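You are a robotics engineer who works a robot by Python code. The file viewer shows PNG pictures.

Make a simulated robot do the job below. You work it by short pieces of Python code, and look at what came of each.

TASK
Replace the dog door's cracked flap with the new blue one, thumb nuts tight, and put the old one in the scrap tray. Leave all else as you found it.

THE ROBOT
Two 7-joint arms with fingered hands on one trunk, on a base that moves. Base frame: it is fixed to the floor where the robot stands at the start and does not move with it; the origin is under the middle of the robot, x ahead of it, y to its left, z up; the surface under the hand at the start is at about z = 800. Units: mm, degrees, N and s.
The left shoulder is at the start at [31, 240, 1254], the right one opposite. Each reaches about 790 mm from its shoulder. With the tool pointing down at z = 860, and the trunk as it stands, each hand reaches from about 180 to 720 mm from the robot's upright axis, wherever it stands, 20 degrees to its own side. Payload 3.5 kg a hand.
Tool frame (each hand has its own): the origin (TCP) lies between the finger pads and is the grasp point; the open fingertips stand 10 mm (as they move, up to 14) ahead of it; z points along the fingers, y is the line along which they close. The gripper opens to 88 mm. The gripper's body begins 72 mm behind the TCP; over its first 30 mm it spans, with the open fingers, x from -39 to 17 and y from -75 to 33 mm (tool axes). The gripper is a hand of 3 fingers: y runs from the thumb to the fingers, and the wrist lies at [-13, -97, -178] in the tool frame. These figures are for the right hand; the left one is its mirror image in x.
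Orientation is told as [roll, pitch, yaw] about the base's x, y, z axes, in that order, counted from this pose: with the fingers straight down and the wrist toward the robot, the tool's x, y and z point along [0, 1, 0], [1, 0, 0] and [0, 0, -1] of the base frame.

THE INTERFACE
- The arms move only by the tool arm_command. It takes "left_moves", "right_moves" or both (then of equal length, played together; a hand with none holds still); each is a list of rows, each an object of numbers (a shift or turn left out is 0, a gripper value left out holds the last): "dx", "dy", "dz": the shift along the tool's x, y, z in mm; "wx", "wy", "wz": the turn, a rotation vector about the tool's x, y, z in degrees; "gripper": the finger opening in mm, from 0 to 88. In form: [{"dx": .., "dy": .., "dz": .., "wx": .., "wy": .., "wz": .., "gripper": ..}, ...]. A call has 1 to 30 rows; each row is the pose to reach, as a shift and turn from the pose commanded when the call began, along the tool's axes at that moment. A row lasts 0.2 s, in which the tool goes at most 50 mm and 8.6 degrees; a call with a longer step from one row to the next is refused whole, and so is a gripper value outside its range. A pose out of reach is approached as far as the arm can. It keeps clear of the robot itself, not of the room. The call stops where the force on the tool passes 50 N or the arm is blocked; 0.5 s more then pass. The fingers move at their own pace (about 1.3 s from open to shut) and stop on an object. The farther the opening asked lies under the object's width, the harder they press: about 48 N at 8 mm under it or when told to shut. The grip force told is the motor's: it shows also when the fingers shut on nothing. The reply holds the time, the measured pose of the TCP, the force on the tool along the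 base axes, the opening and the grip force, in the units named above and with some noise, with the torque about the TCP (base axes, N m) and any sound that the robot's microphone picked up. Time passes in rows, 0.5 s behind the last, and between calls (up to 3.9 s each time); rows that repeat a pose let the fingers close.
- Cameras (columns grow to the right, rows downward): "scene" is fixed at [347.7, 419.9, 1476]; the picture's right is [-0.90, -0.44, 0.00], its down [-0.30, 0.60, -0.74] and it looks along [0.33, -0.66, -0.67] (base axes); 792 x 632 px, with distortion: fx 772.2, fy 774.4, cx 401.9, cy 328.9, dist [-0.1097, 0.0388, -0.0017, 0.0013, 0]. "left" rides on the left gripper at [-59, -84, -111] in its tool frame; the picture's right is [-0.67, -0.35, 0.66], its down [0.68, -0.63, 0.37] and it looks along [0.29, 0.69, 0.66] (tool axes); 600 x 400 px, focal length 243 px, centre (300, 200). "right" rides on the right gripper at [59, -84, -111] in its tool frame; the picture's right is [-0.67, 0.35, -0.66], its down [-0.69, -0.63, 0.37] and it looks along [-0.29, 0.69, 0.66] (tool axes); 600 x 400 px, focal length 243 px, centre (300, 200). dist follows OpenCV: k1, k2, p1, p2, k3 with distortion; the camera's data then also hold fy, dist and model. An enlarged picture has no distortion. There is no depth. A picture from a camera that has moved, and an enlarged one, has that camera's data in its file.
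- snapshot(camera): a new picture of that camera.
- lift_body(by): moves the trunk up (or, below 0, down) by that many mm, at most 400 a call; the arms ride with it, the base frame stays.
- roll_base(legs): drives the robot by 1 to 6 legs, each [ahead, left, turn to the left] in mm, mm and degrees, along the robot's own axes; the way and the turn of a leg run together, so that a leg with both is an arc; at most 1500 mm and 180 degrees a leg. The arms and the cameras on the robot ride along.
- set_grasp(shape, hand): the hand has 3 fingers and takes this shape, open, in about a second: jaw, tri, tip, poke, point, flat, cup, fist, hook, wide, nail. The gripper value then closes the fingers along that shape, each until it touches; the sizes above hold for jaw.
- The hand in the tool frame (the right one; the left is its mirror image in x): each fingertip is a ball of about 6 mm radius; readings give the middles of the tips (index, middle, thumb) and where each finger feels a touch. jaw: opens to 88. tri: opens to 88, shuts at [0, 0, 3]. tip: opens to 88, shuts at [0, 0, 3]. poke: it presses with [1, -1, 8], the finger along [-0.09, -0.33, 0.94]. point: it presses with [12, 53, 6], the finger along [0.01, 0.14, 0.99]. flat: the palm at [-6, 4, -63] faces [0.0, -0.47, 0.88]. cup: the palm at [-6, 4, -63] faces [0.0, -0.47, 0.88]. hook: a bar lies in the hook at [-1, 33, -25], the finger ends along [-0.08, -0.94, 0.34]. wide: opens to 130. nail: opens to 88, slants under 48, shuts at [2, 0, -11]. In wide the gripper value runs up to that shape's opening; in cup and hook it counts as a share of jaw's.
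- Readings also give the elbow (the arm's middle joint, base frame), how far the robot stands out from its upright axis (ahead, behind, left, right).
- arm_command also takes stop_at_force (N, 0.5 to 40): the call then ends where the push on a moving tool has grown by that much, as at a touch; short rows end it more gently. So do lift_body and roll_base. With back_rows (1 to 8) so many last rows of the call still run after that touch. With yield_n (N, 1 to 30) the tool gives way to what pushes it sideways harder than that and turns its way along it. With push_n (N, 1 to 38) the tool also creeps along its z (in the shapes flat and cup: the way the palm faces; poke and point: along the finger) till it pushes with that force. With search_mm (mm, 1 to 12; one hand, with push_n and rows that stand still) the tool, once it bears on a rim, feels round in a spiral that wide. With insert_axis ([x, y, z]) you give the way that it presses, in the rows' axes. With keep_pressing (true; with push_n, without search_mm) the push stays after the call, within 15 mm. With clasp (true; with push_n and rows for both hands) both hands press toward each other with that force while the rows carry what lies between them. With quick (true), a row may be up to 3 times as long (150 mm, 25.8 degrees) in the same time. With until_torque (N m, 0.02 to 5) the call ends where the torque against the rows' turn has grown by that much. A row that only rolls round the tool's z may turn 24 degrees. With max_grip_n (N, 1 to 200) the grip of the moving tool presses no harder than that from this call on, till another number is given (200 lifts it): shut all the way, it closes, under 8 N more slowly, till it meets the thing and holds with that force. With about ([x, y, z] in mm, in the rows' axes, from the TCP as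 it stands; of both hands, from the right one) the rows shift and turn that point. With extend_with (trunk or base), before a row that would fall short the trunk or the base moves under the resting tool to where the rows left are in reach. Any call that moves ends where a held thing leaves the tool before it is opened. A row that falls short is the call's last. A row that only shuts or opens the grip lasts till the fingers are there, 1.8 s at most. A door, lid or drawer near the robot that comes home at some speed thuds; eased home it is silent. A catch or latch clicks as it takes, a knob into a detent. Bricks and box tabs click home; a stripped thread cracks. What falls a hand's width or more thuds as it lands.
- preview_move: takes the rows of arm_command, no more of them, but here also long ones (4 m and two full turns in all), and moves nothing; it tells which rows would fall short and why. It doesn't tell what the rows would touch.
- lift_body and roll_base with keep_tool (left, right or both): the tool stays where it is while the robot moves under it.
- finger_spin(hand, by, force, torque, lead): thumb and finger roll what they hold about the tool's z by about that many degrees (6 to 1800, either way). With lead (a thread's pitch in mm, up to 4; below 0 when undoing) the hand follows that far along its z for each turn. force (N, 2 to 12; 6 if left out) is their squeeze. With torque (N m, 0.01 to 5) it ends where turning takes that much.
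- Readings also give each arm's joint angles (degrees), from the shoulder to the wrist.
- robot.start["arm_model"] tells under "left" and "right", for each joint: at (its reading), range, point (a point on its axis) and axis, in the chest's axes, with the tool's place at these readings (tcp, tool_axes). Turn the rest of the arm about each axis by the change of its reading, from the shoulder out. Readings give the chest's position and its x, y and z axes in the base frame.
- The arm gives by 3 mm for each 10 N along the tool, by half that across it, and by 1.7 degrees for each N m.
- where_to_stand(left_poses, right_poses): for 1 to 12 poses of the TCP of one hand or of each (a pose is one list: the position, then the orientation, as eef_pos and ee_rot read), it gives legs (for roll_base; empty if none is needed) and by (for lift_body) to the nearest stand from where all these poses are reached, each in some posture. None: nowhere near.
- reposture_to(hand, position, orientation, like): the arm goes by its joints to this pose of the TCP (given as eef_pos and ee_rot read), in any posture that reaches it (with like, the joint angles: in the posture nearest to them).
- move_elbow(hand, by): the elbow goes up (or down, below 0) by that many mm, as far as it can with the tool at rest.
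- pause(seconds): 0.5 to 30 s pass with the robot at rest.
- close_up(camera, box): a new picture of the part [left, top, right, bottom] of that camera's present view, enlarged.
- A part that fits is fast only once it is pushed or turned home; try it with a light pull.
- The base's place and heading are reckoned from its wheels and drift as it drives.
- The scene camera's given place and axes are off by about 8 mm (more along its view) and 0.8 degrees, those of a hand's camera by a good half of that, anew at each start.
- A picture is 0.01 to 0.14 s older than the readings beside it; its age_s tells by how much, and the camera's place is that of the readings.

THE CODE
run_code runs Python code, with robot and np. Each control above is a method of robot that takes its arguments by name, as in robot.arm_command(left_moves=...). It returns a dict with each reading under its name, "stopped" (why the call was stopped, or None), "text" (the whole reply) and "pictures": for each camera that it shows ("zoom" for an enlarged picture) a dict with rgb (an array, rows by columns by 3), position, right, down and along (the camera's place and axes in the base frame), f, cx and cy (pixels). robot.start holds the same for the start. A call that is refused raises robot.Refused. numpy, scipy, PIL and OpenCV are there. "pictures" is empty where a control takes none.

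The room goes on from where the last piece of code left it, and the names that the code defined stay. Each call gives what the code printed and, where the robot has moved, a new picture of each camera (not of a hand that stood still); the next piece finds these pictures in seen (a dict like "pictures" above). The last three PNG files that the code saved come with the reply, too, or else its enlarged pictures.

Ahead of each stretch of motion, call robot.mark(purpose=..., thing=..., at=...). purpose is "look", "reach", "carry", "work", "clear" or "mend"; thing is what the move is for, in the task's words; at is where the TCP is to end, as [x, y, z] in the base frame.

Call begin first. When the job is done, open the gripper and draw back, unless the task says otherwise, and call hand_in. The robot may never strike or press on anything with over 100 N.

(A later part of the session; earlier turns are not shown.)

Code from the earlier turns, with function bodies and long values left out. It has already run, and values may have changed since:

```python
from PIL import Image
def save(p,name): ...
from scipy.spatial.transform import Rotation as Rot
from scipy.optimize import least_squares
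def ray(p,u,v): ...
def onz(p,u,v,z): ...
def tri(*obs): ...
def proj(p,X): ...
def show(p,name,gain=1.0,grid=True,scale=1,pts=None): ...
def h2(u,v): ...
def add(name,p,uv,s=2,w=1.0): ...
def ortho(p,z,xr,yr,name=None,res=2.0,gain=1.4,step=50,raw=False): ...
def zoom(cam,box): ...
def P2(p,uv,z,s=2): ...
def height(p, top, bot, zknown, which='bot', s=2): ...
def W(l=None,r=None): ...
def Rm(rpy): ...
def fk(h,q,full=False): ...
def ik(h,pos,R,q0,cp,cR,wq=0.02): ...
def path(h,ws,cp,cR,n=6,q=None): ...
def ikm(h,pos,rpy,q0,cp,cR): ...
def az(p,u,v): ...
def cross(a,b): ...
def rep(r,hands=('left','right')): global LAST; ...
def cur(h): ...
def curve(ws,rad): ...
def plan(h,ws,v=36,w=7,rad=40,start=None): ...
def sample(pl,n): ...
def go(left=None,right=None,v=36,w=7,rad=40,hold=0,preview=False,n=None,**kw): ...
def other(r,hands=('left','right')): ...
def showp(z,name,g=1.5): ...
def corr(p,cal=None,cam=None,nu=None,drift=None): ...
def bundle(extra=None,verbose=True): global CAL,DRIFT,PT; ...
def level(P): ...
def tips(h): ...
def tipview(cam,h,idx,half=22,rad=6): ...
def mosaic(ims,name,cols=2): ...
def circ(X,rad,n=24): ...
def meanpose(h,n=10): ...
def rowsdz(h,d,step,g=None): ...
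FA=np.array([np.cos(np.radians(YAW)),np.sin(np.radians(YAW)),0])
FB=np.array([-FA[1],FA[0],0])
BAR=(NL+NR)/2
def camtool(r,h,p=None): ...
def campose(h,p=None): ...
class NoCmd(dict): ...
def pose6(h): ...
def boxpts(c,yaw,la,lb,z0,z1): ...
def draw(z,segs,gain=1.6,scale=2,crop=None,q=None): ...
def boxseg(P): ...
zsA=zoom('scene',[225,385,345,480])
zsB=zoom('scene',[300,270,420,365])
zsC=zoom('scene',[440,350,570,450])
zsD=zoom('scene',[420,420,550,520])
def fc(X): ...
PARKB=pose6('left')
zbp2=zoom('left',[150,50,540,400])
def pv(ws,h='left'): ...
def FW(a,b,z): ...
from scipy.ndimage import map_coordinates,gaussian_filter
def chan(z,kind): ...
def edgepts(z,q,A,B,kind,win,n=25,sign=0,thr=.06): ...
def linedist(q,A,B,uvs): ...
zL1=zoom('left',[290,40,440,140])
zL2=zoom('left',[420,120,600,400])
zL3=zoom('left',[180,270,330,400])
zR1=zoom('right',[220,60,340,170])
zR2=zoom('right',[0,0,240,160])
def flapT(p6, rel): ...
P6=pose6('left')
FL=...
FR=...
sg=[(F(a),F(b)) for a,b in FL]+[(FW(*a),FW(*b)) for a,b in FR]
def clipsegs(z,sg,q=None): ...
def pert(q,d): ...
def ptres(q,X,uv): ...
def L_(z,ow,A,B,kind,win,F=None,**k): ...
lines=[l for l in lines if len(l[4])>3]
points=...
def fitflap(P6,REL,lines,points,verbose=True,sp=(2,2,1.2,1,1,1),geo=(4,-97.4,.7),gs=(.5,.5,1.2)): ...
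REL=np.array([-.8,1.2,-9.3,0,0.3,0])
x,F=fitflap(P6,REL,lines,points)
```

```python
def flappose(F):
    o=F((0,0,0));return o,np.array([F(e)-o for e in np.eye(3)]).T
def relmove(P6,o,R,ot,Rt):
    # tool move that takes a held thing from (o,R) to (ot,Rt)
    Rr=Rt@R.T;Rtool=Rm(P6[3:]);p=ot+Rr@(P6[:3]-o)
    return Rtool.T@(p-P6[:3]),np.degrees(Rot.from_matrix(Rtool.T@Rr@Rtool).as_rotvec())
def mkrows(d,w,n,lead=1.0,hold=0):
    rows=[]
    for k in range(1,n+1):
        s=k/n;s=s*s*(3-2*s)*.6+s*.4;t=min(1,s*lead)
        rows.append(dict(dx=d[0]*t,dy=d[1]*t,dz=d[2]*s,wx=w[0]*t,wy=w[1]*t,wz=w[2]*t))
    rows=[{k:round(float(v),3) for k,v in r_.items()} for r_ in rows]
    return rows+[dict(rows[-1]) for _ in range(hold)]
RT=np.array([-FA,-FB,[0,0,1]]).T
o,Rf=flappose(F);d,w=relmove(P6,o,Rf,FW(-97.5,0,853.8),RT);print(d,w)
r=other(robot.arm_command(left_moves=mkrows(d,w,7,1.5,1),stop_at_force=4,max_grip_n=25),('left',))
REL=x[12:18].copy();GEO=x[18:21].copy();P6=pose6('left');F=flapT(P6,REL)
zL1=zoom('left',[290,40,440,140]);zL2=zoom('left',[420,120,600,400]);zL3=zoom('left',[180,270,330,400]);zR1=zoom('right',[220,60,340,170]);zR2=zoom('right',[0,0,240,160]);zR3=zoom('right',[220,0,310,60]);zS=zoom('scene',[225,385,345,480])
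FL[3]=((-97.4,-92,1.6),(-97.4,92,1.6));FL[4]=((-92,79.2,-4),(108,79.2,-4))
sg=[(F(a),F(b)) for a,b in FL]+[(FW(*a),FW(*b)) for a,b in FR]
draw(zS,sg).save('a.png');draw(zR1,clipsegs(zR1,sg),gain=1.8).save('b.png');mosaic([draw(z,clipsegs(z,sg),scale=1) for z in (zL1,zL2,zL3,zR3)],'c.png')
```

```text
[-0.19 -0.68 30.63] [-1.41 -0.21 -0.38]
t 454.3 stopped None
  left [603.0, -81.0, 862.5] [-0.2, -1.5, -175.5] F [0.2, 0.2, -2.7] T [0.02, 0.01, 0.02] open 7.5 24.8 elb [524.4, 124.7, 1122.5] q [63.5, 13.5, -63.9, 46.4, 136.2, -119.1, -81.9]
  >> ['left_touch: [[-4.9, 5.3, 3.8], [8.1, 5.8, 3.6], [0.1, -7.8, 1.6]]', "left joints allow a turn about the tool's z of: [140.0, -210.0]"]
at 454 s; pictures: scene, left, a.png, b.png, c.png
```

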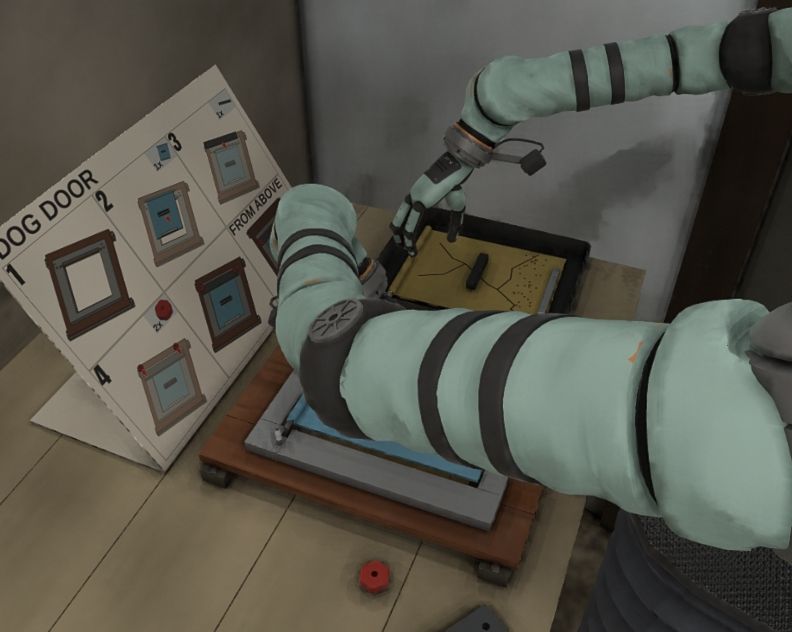

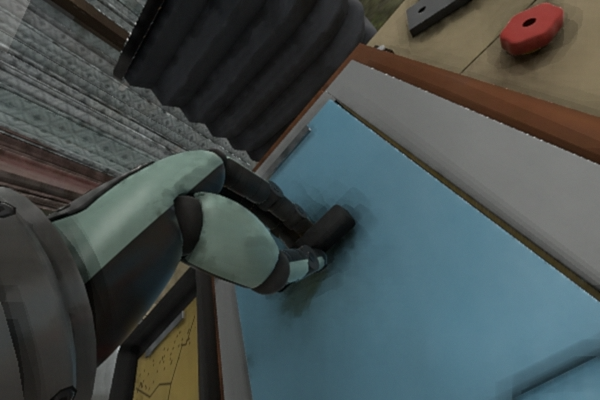

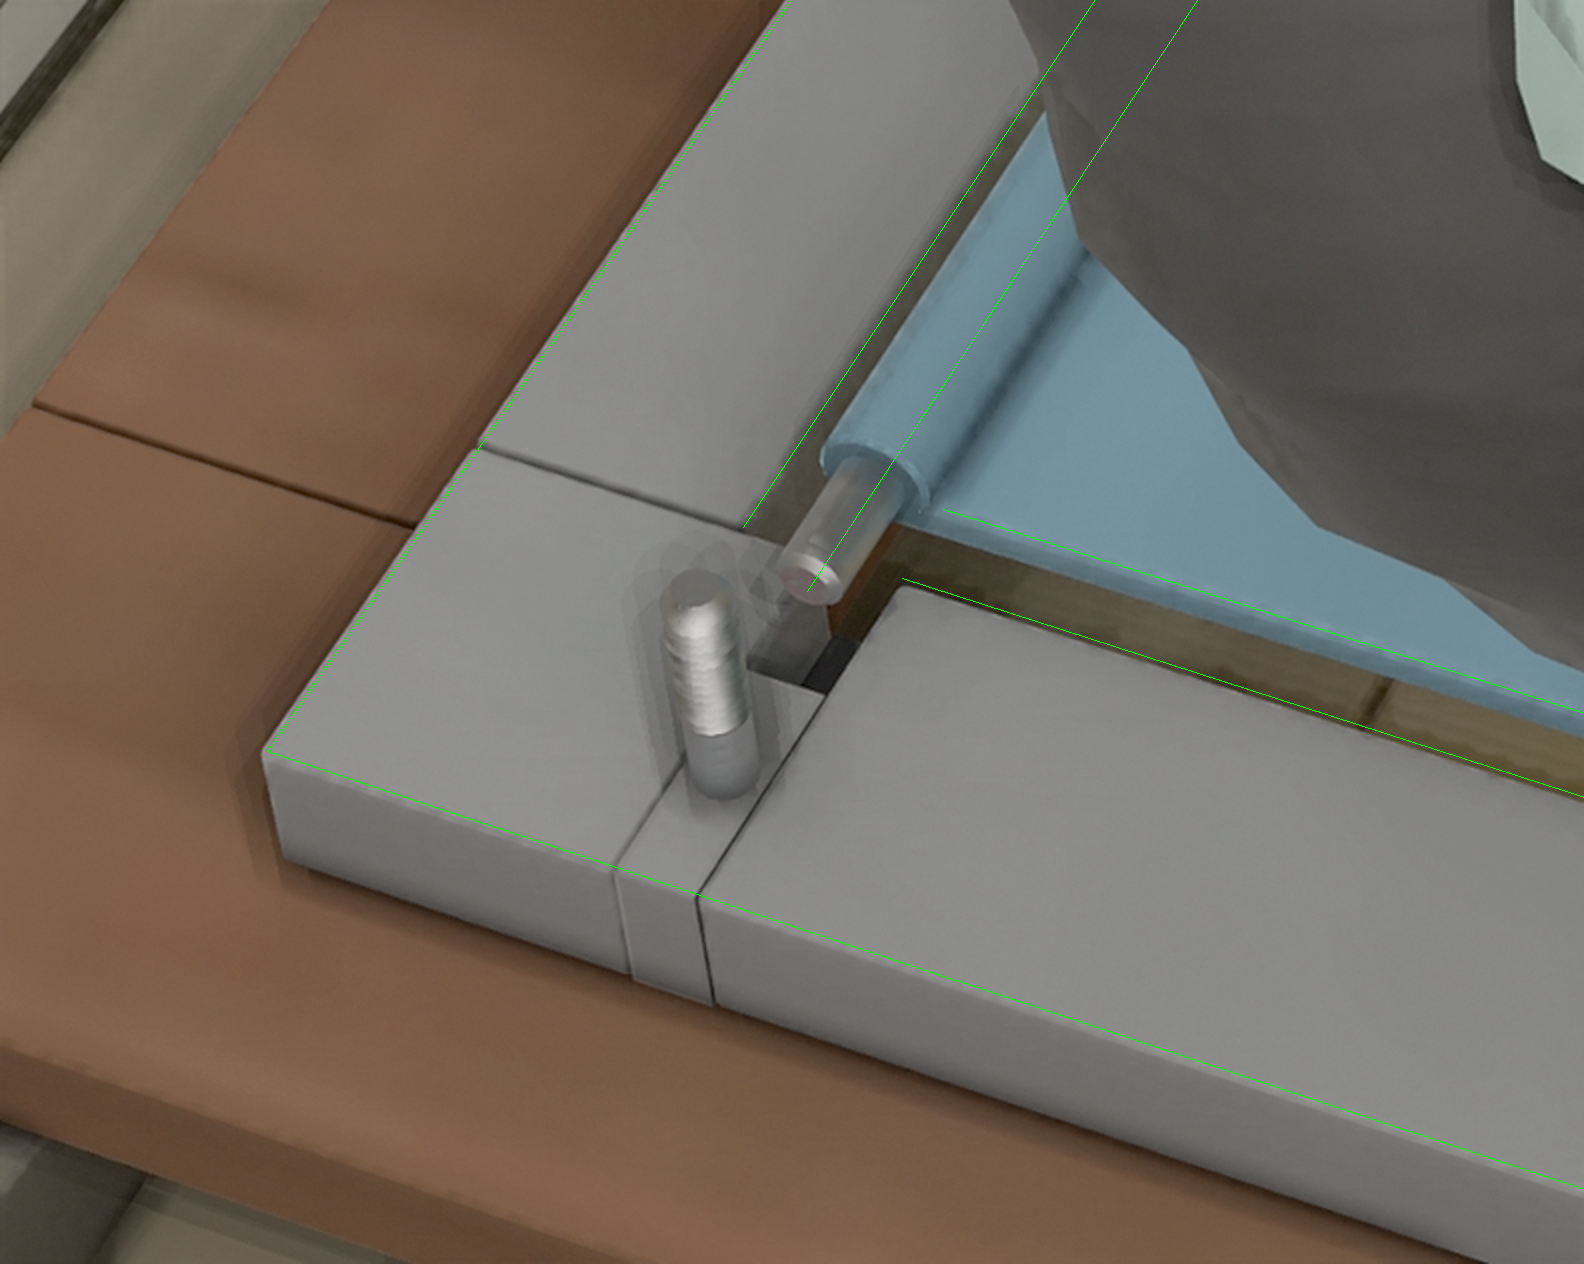

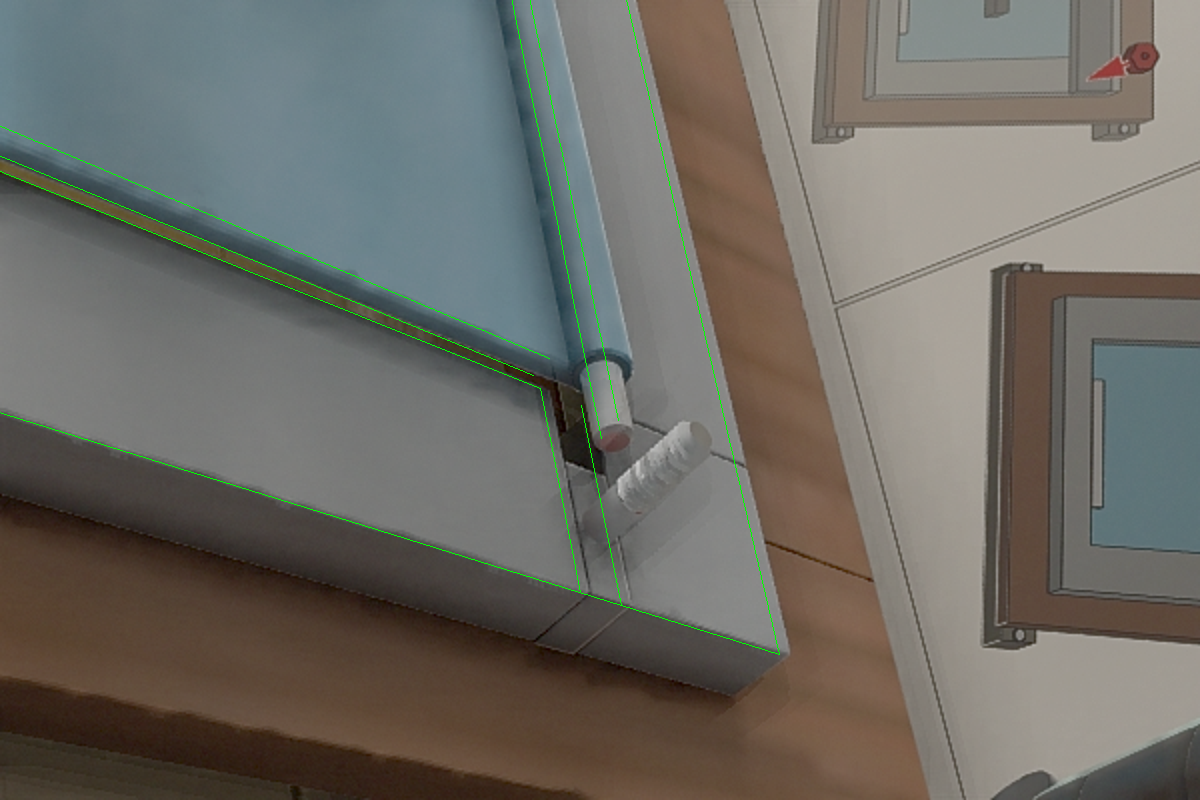

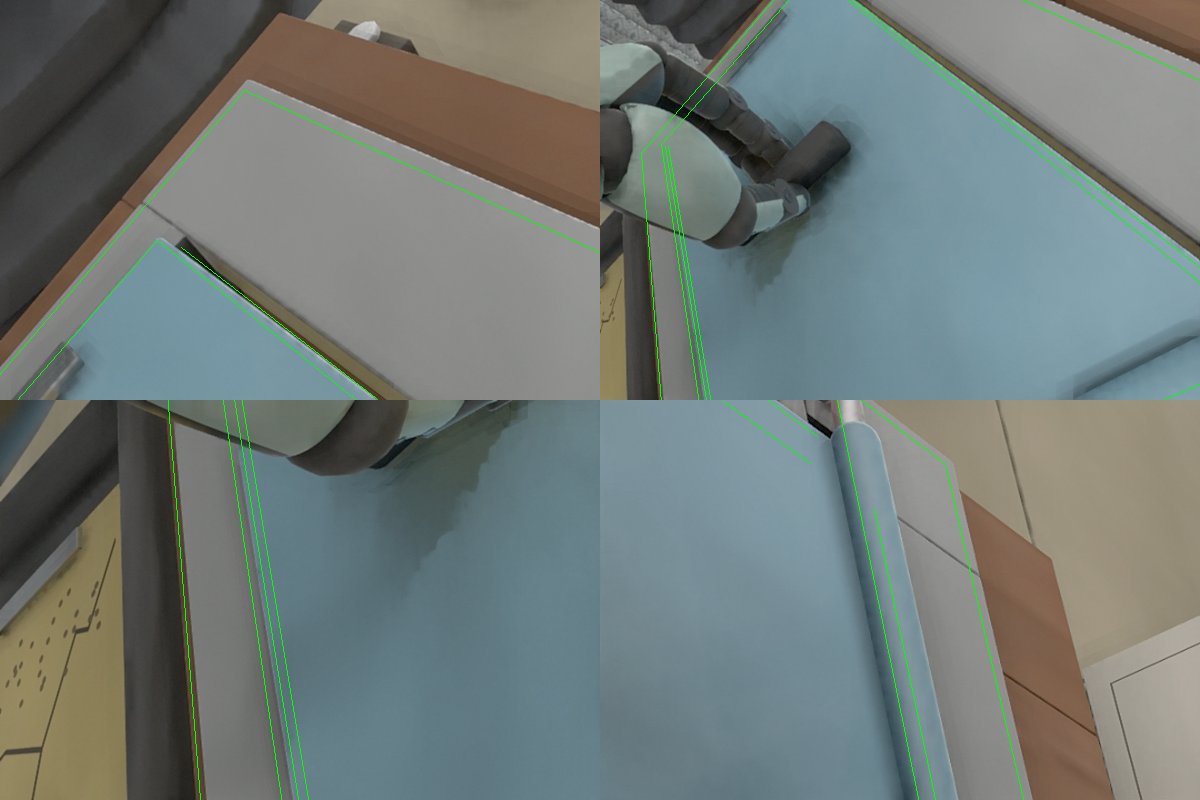

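```python
zS2=zoom('scene',[420,430,540,525])
lines=[L_(zL1,'fr',(-228,115.3,847.2),(-60,115.3,847.2),'red',20),L_(zL2,'fr',(-150,115.3,847.2),(35,115.3,847.2),'red',12),
 L_(zL1,'fr',(-233,112,847.2),(-233,20,847.2),'red',12),L_(zL3,'fr',(-110,-115.3,847.2),(0,-115.3,847.2),'red',6),
 L_(zL1,'fl',(-92,-79.2,0),(85,-79.2,0),'blue',8,F),L_(zL2,'fl',(-92,-79.2,0),(60,-79.2,0),'blue',6,F),L_(zL3,'fl',(-92,79.2,0),(20,79.2,0),'blue',10,F),L_(zL1,'fl',(108,-76,0),(108,-55,0),'blue',12,F),
 L_(zR1,'fr',(35,-112,847.2),(35,-30,847.2),'red',12),L_(zR3,'fr',(35,112,847.2),(35,-30,847.2),'red',12),
 L_(zR2,'flb',(-90,79.2,0),(108,79.2,0),'blue',5,F),L_(zR1,'flb',(-85,79.2,0),(108,79.2,0),'blue',7,F),
 L_(zS,'flb',(-88,-79.2,0),(108,-79.2,0),'blue',8,F),L_(zS2,'flb',(70,-79.2,0),(100,-79.2,0),'blue',8,F)]
lines=[l for l in lines if len(l[4])>3]
points=[(zL1,'fr',(-233,115.3,847.2),(248,79),.5),(zL1,'fr',(-267.8,139.2,832.4),(279,13),.7),(zL1,'fr',(-233,80.8,847.2),(141,203),.5),
 (zR1,'fr',(35.2,-115.3,847.2),h2(790,653),.4),(zR1,'fr',(-3.8,-80.7,847.2),h2(550,391),.4),(zR1,'fr',(3.7,-80.7,847.2),h2(593,407),.4),(zR1,'fr',(-3.8,-115.3,847.2),h2(589,594),.4),(zR1,'fr',(3.7,-115.3,847.2),h2(631,607),.4),(zR1,'fr',(0,-103.8,869.8),h2(694,434),.4),
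 (zR1,'rod',(0,91.3,0),h2(613,439),.3),(zR1,'rod',(0,79.2,0),h2(603,371),.4),(zS,'rod',(0,-91.3,0),h2(810,580),.3),(zS,'rod',(0,-79.2,0),h2(876,480),.4)]
x,F=fitflap(P6,REL,lines,points,sp=(1.5,1.5,1.2,.4,.4,.4),geo=GEO)
sg=[(F(a),F(b)) for a,b in FL]+[(FW(*a),FW(*b)) for a,b in FR];draw(zS2,sg).save('a.png')
```

```text
line left fr (-228, 115.3, 847.2) (-60, 115.3, 847.2) 19 mean -0.07 sd 0.06
  line left fr (-233, 112, 847.2) (-233, 20, 847.2) 25 mean 0.07 sd 0.02
  line left fr (-110, -115.3, 847.2) (0, -115.3, 847.2) 25 mean 0.16 sd 0.66
  line left fl (-92, -79.2, 0) (60, -79.2, 0) 5 mean 0.10 sd 0.05
  line left fl (-92, 79.2, 0) (20, 79.2, 0) 16 mean 0.10 sd 0.02
  line left fl (108, -76, 0) (108, -55, 0) 25 mean -0.06 sd 0.01
  line right fr (35, -112, 847.2) (35, -30, 847.2) 25 mean 0.20 sd 0.05
  line right fr (35, 112, 847.2) (35, -30, 847.2) 25 mean 0.03 sd 0.05
  line right flb (-90, 79.2, 0) (108, 79.2, 0) 18 mean 0.01 sd 0.34
  line right flb (-85, 79.2, 0) (108, 79.2, 0) 25 mean 0.02 sd 0.07
  line scene flb (-88, -79.2, 0) (108, -79.2, 0) 25 mean -0.04 sd 0.02
  line scene flb (70, -79.2, 0) (100, -79.2, 0) 25 mean -0.10 sd 0.01
  pt left fr (-233, 115.3, 847.2) [-0.05 -0.3 ]
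  pt left fr (-267.8, 139.2, 832.4) [0.7  0.09]
  pt left fr (-233, 80.8, 847.2) [ 0.1  -0.32]
  pt right fr (35.2, -115.3, 847.2) [0.01 0.22]
  pt right fr (-3.8, -80.7, 847.2) [ 0.11 -0.21]
  pt right fr (3.7, -80.7, 847.2) [-0.23 -0.16]
  pt right fr (-3.8, -115.3, 847.2) [ 0.22 -0.2 ]
  pt right fr (3.7, -115.3, 847.2) [ 0.17 -0.22]
  pt right fr (0, -103.8, 869.8) [0.76 0.58]
  pt right rod (0, 91.3, 0) [0.09 0.06]
  pt right rod (0, 79.2, 0) [-0.51 -0.2 ]
  pt scene rod (0, -91.3, 0) [-0.24  0.16]
  pt scene rod (0, -79.2, 0) [ 0.08 -0.38]
cams [ 0.56 -2.57 -0.77 -0.02 -0.06 -0.1 ] [-0.4   0.04 -0.46 -0.01  0.19  0.07] rel [-1.99  4.   -9.88 -0.36  1.44 -0.04] t,ru,rw [  3.37 -97.37   1.87] cost 17.113120557604795
   pinL [ -0.82  85.39 855.51]
   pinR [ -0.09 -88.6  854.05]
   endL [-206.16   76.77  850.43]
   endR [-205.5   -81.62  849.1 ]
   handle [-97.83  -2.   853.01]
at 454 s; pictures: a.png
```

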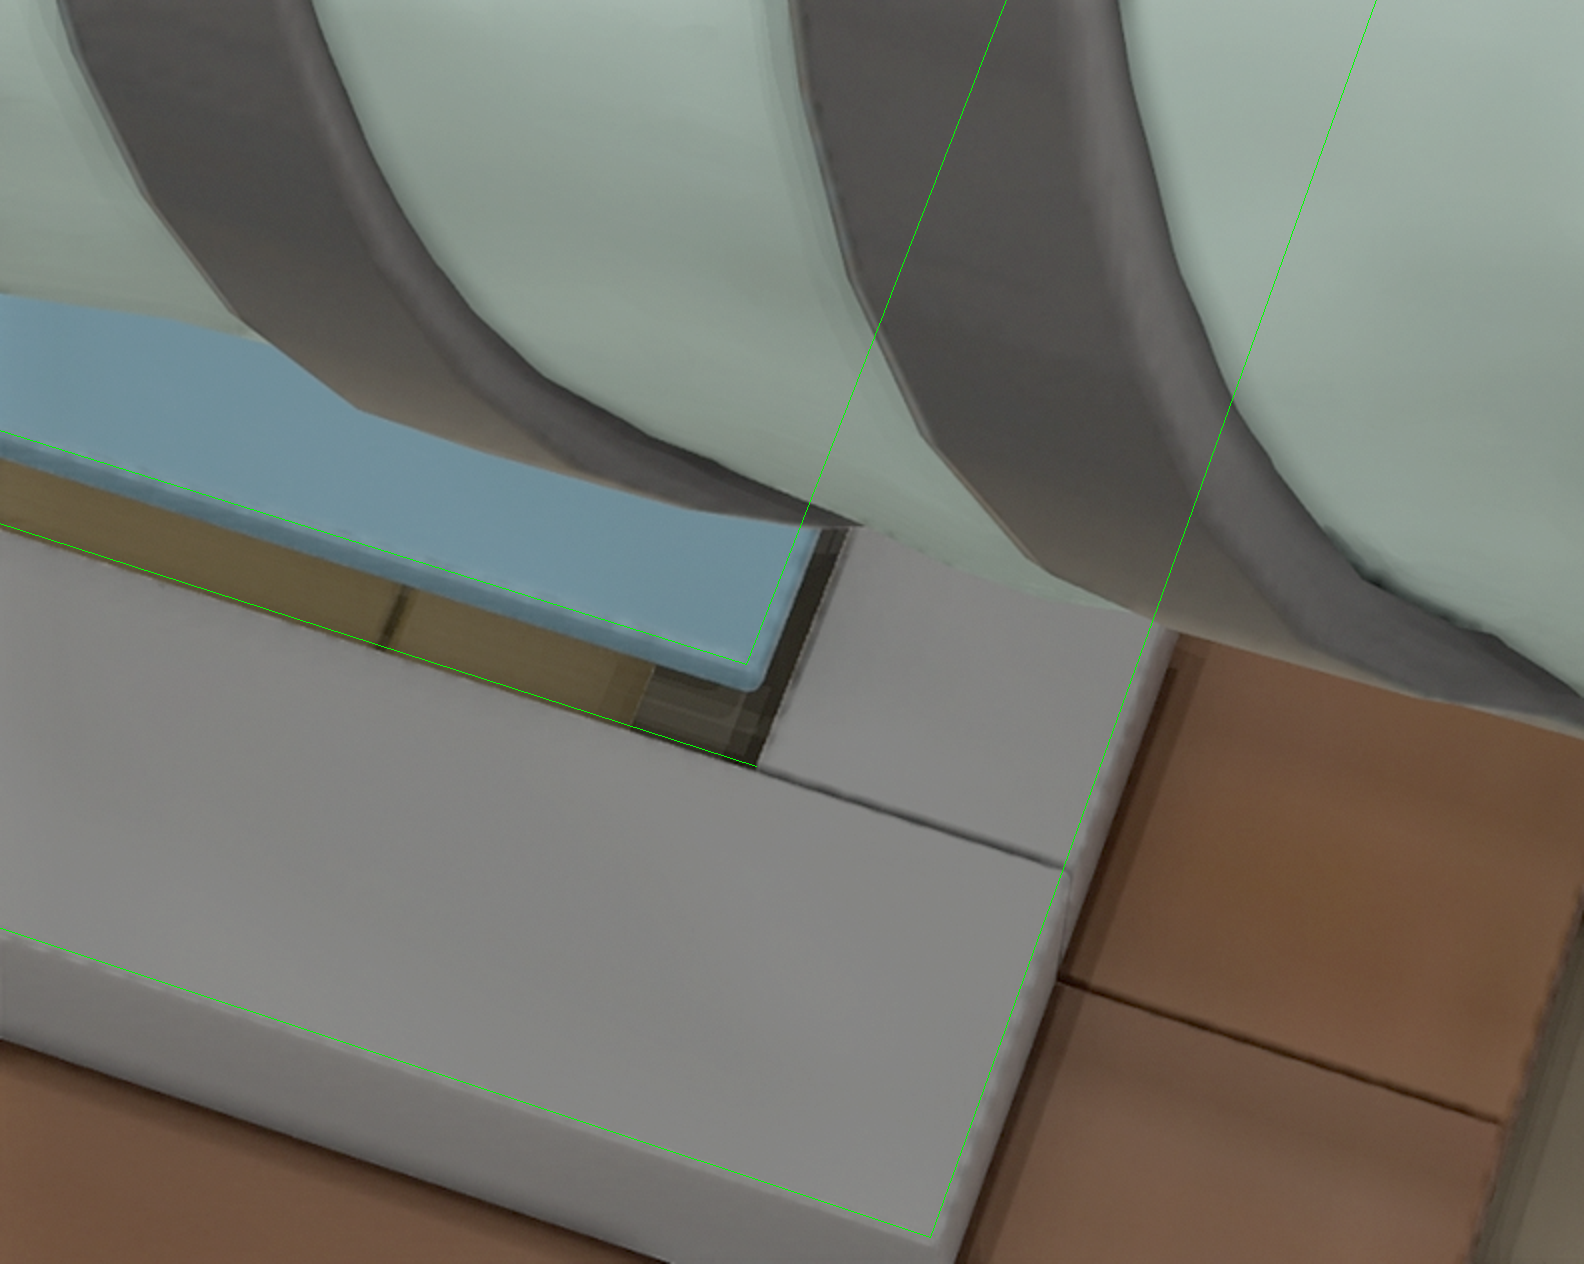

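```python
o,Rf=flappose(F);d,w=relmove(P6,o,Rf,FW(-97.5,0,o[2]),RT);print(d,w)
dn=Rm(P6[3:]).T@np.array([0,0,-1.])
rows=[]
for t,zd in [(.5,0),(1,.3),(1,.8)]+[(1,1+k) for k in range(1,17)]:
    v=d*t+dn*zd;rows.append({k:round(float(s),3) for k,s in zip(('dx','dy','dz','wx','wy','wz'),np.r_[v,w*t])})
r=other(robot.arm_command(left_moves=rows,stop_at_force=3,max_grip_n=25),('left',))
print(pose6('left'),P6)
zS=zoom('scene',[225,385,345,480]);zS2=zoom('scene',[420,430,540,525]);zR1=zoom('right',[220,60,340,170]);zR3=zoom('right',[220,0,310,60]);zL1=zoom('left',[290,40,440,140])
def gim(z,g=1.6): return Image.fromarray(((z['rgb']/255.)**(1/g)*255).astype('uint8'))
mosaic([gim(zS),gim(zsA),gim(zS2),gim(zL1)],'a.png');mosaic([gim(zR1,1.8),gim(zR3,1.8)],'b.png')
```

```text
[-2.09 -0.34  0.03] [0.06 0.47 0.25]
t 458.5 stopped stopped in row 19 (left hand): the force on the tool changed by as much as was asked; the commanded pose now lies on the row's line, as far along as the tool got
  left [602.9, -77.7, 848.8] [0.4, -1.4, -175.6] F [-3.2, 0.7, -1.2] T [0.02, 0.05, -0.1] open 7.4 25.1 elb [519.6, 121.0, 1117.2] q [62.5, 12.3, -63.5, 43.5, 134.1, -118.1, -85.2]
  >> ['left_touch: [[-4.1, 5.7, 2.3], [11.0, 6.6, 2.6], [-0.6, -8.3, 1.9]]', "left joints allow a turn about the tool's z of: [130.0, -210.0]", "stopped in row 19 (left hand): the force on the tool changed by as much as was asked; the commanded pose now lies on the row's line, as far along as the tool got"]
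[ 602.64  -77.65  848.77    0.36   -1.41 -175.59] [ 602.71  -80.32  862.95   -0.13   -1.51 -175.45]
at 459 s; pictures: scene, left, a.png, b.png
```

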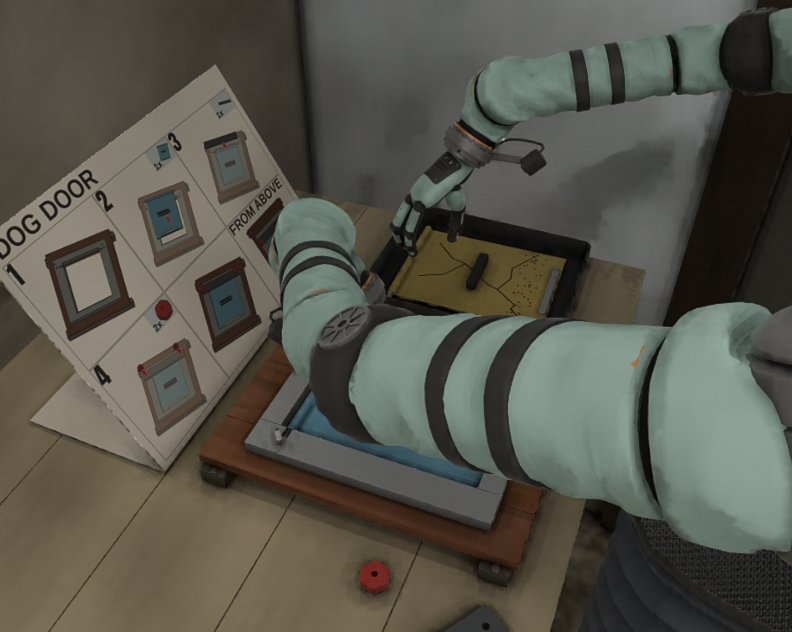

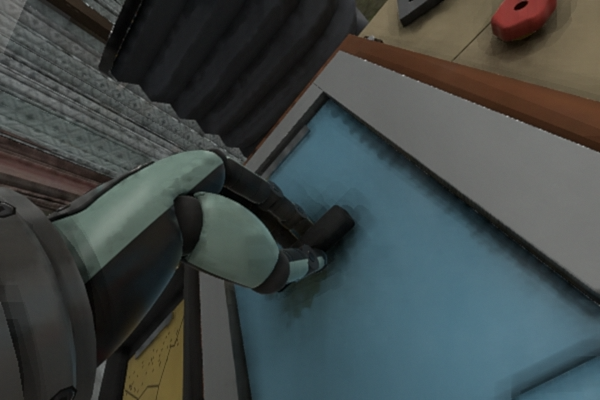

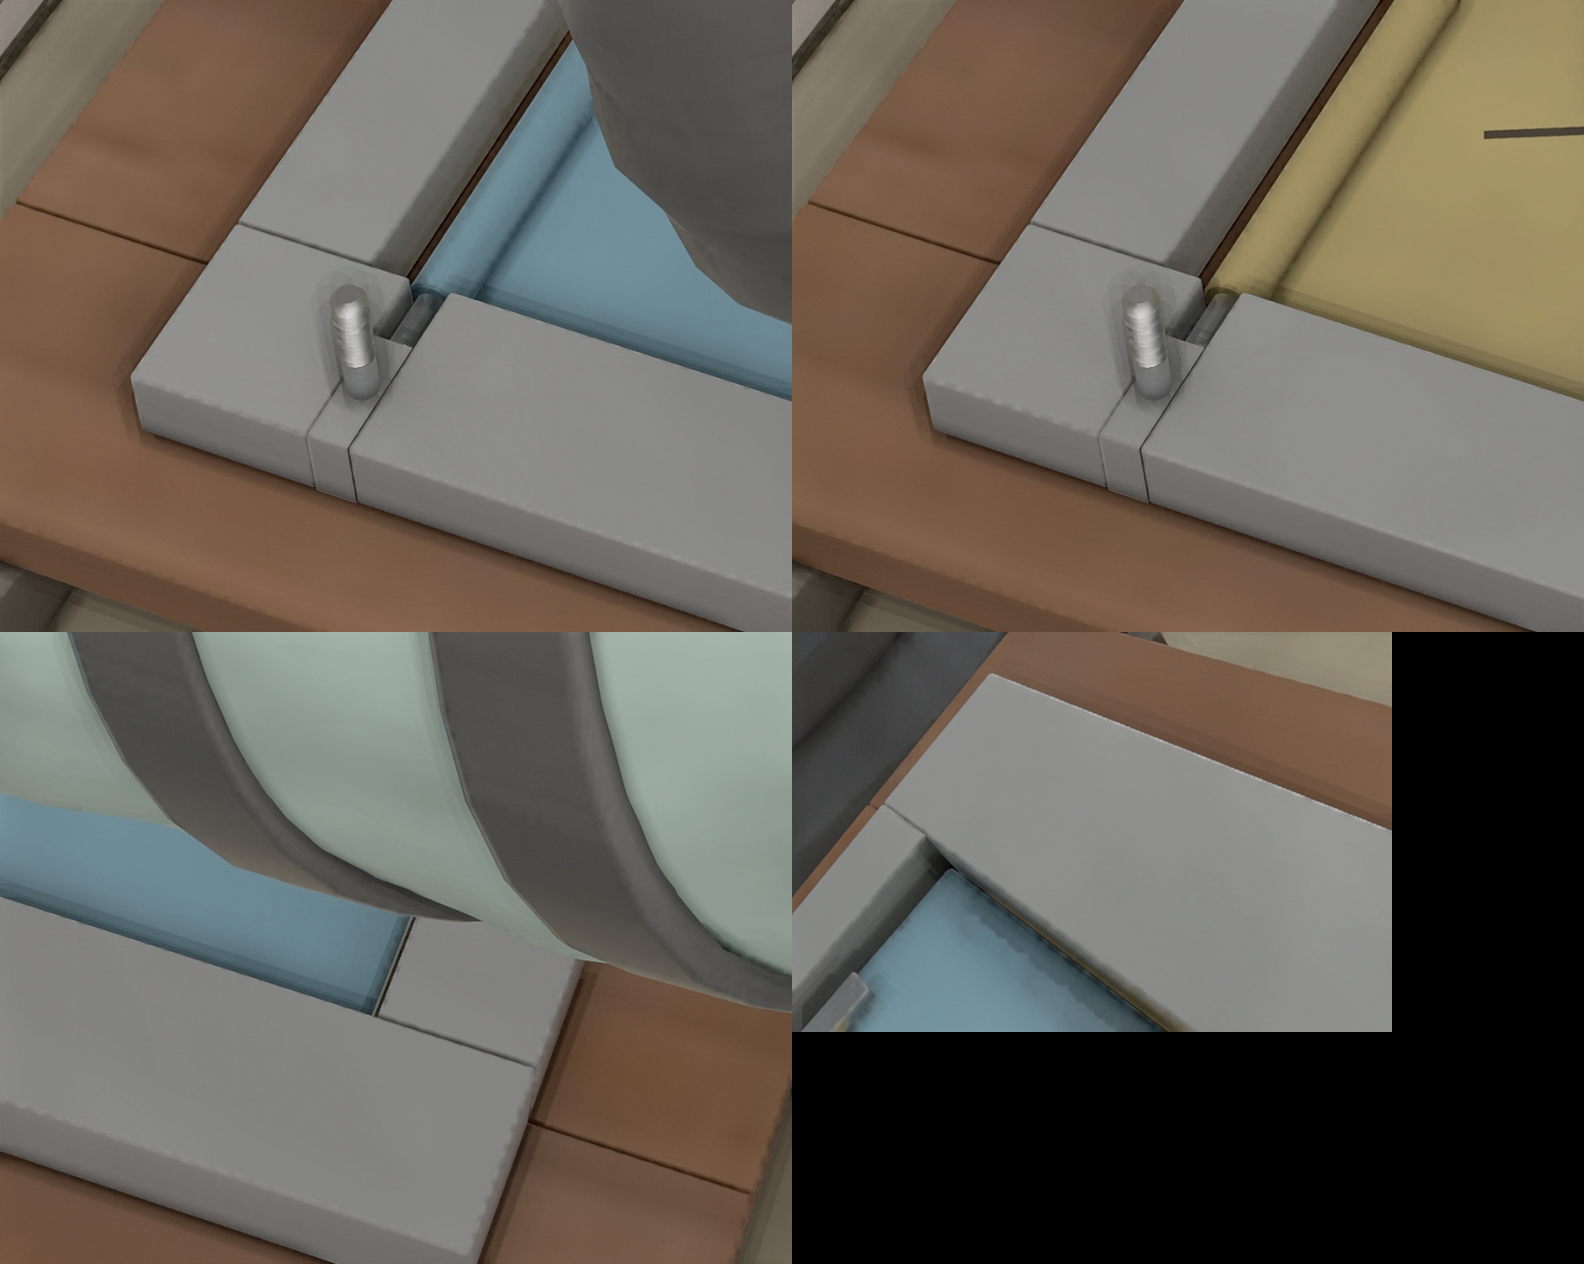

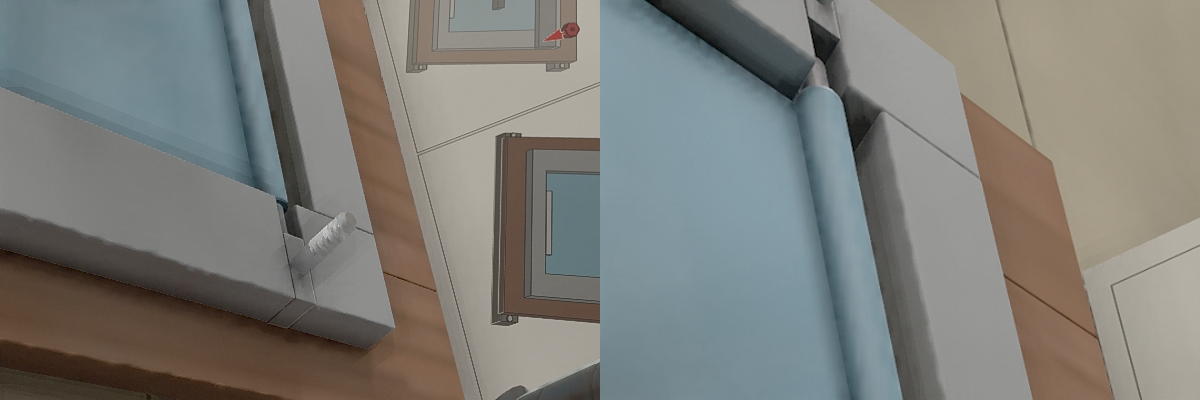

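```python
robot.mark(purpose='clear',thing='new blue flap',at=[600,-70,900])
r=other(robot.arm_command(left_moves=[{'gripper':32}]),())
p=pose6('left')
robot.mark(purpose='reach',thing='clamp bar',at=[479.2,193.6,809.8])
r=go(left=[[p[0],p[1],895,0,0,p[5]+3,36],[545,80,915,-90,48],[PARKB[0],PARKB[1],865,-32,48],[PARKB[0],PARKB[1],815,PARKB[5],48]],rad=[25,60,25],v=30,w=8.0)
print(pose6('left'),PARKB)
zS=zoom('scene',[225,385,345,480]);zSB=zoom('scene',[300,270,420,365]);zSC=zoom('scene',[440,350,570,450]);zSD=zoom('scene',[420,420,550,520])
mosaic([gim(zS),gim(zsA),gim(zSB),gim(zsB)],'a.png');mosaic([gim(zSC),gim(zsC),gim(zSD),gim(zsD)],'b.png')
z=zoom('left',[150,50,540,400]);mosaic([gim(z),gim(zbp2)],'c.png')
```

```text
t 459.9 stopped None
  >> ['left_mean force: [-1.37, 0.35, -0.08]', 'left_touch: [-, -, [-2.3, -26.1, 10.4]]', 'right_mean force: [0.1, -0.07, 0.07]', "left joints allow a turn about the tool's z of: [130.0, -210.0]"]
t 465.3 stopped None
  left [481.9, 194.0, 813.9] [0.1, -0.3, -30.0] F [0.7, 0.1, -0.3] T [0.0, 0.01, 0.0] open 46.8 0.0 elb [215.7, 450.3, 1084.2] q [-23.2, 55.5, -23.6, 127.2, 27.7, -48.0, 42.5]
  >> ["left joints allow a turn about the tool's z of: [40.0, -80.0]"]
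[482.16 193.66 814.16   0.14  -0.28 -29.96] [479.21 193.57 809.68   0.1    0.04 -29.82]
at 465 s; pictures: scene, left, a.png, b.png, c.png
```

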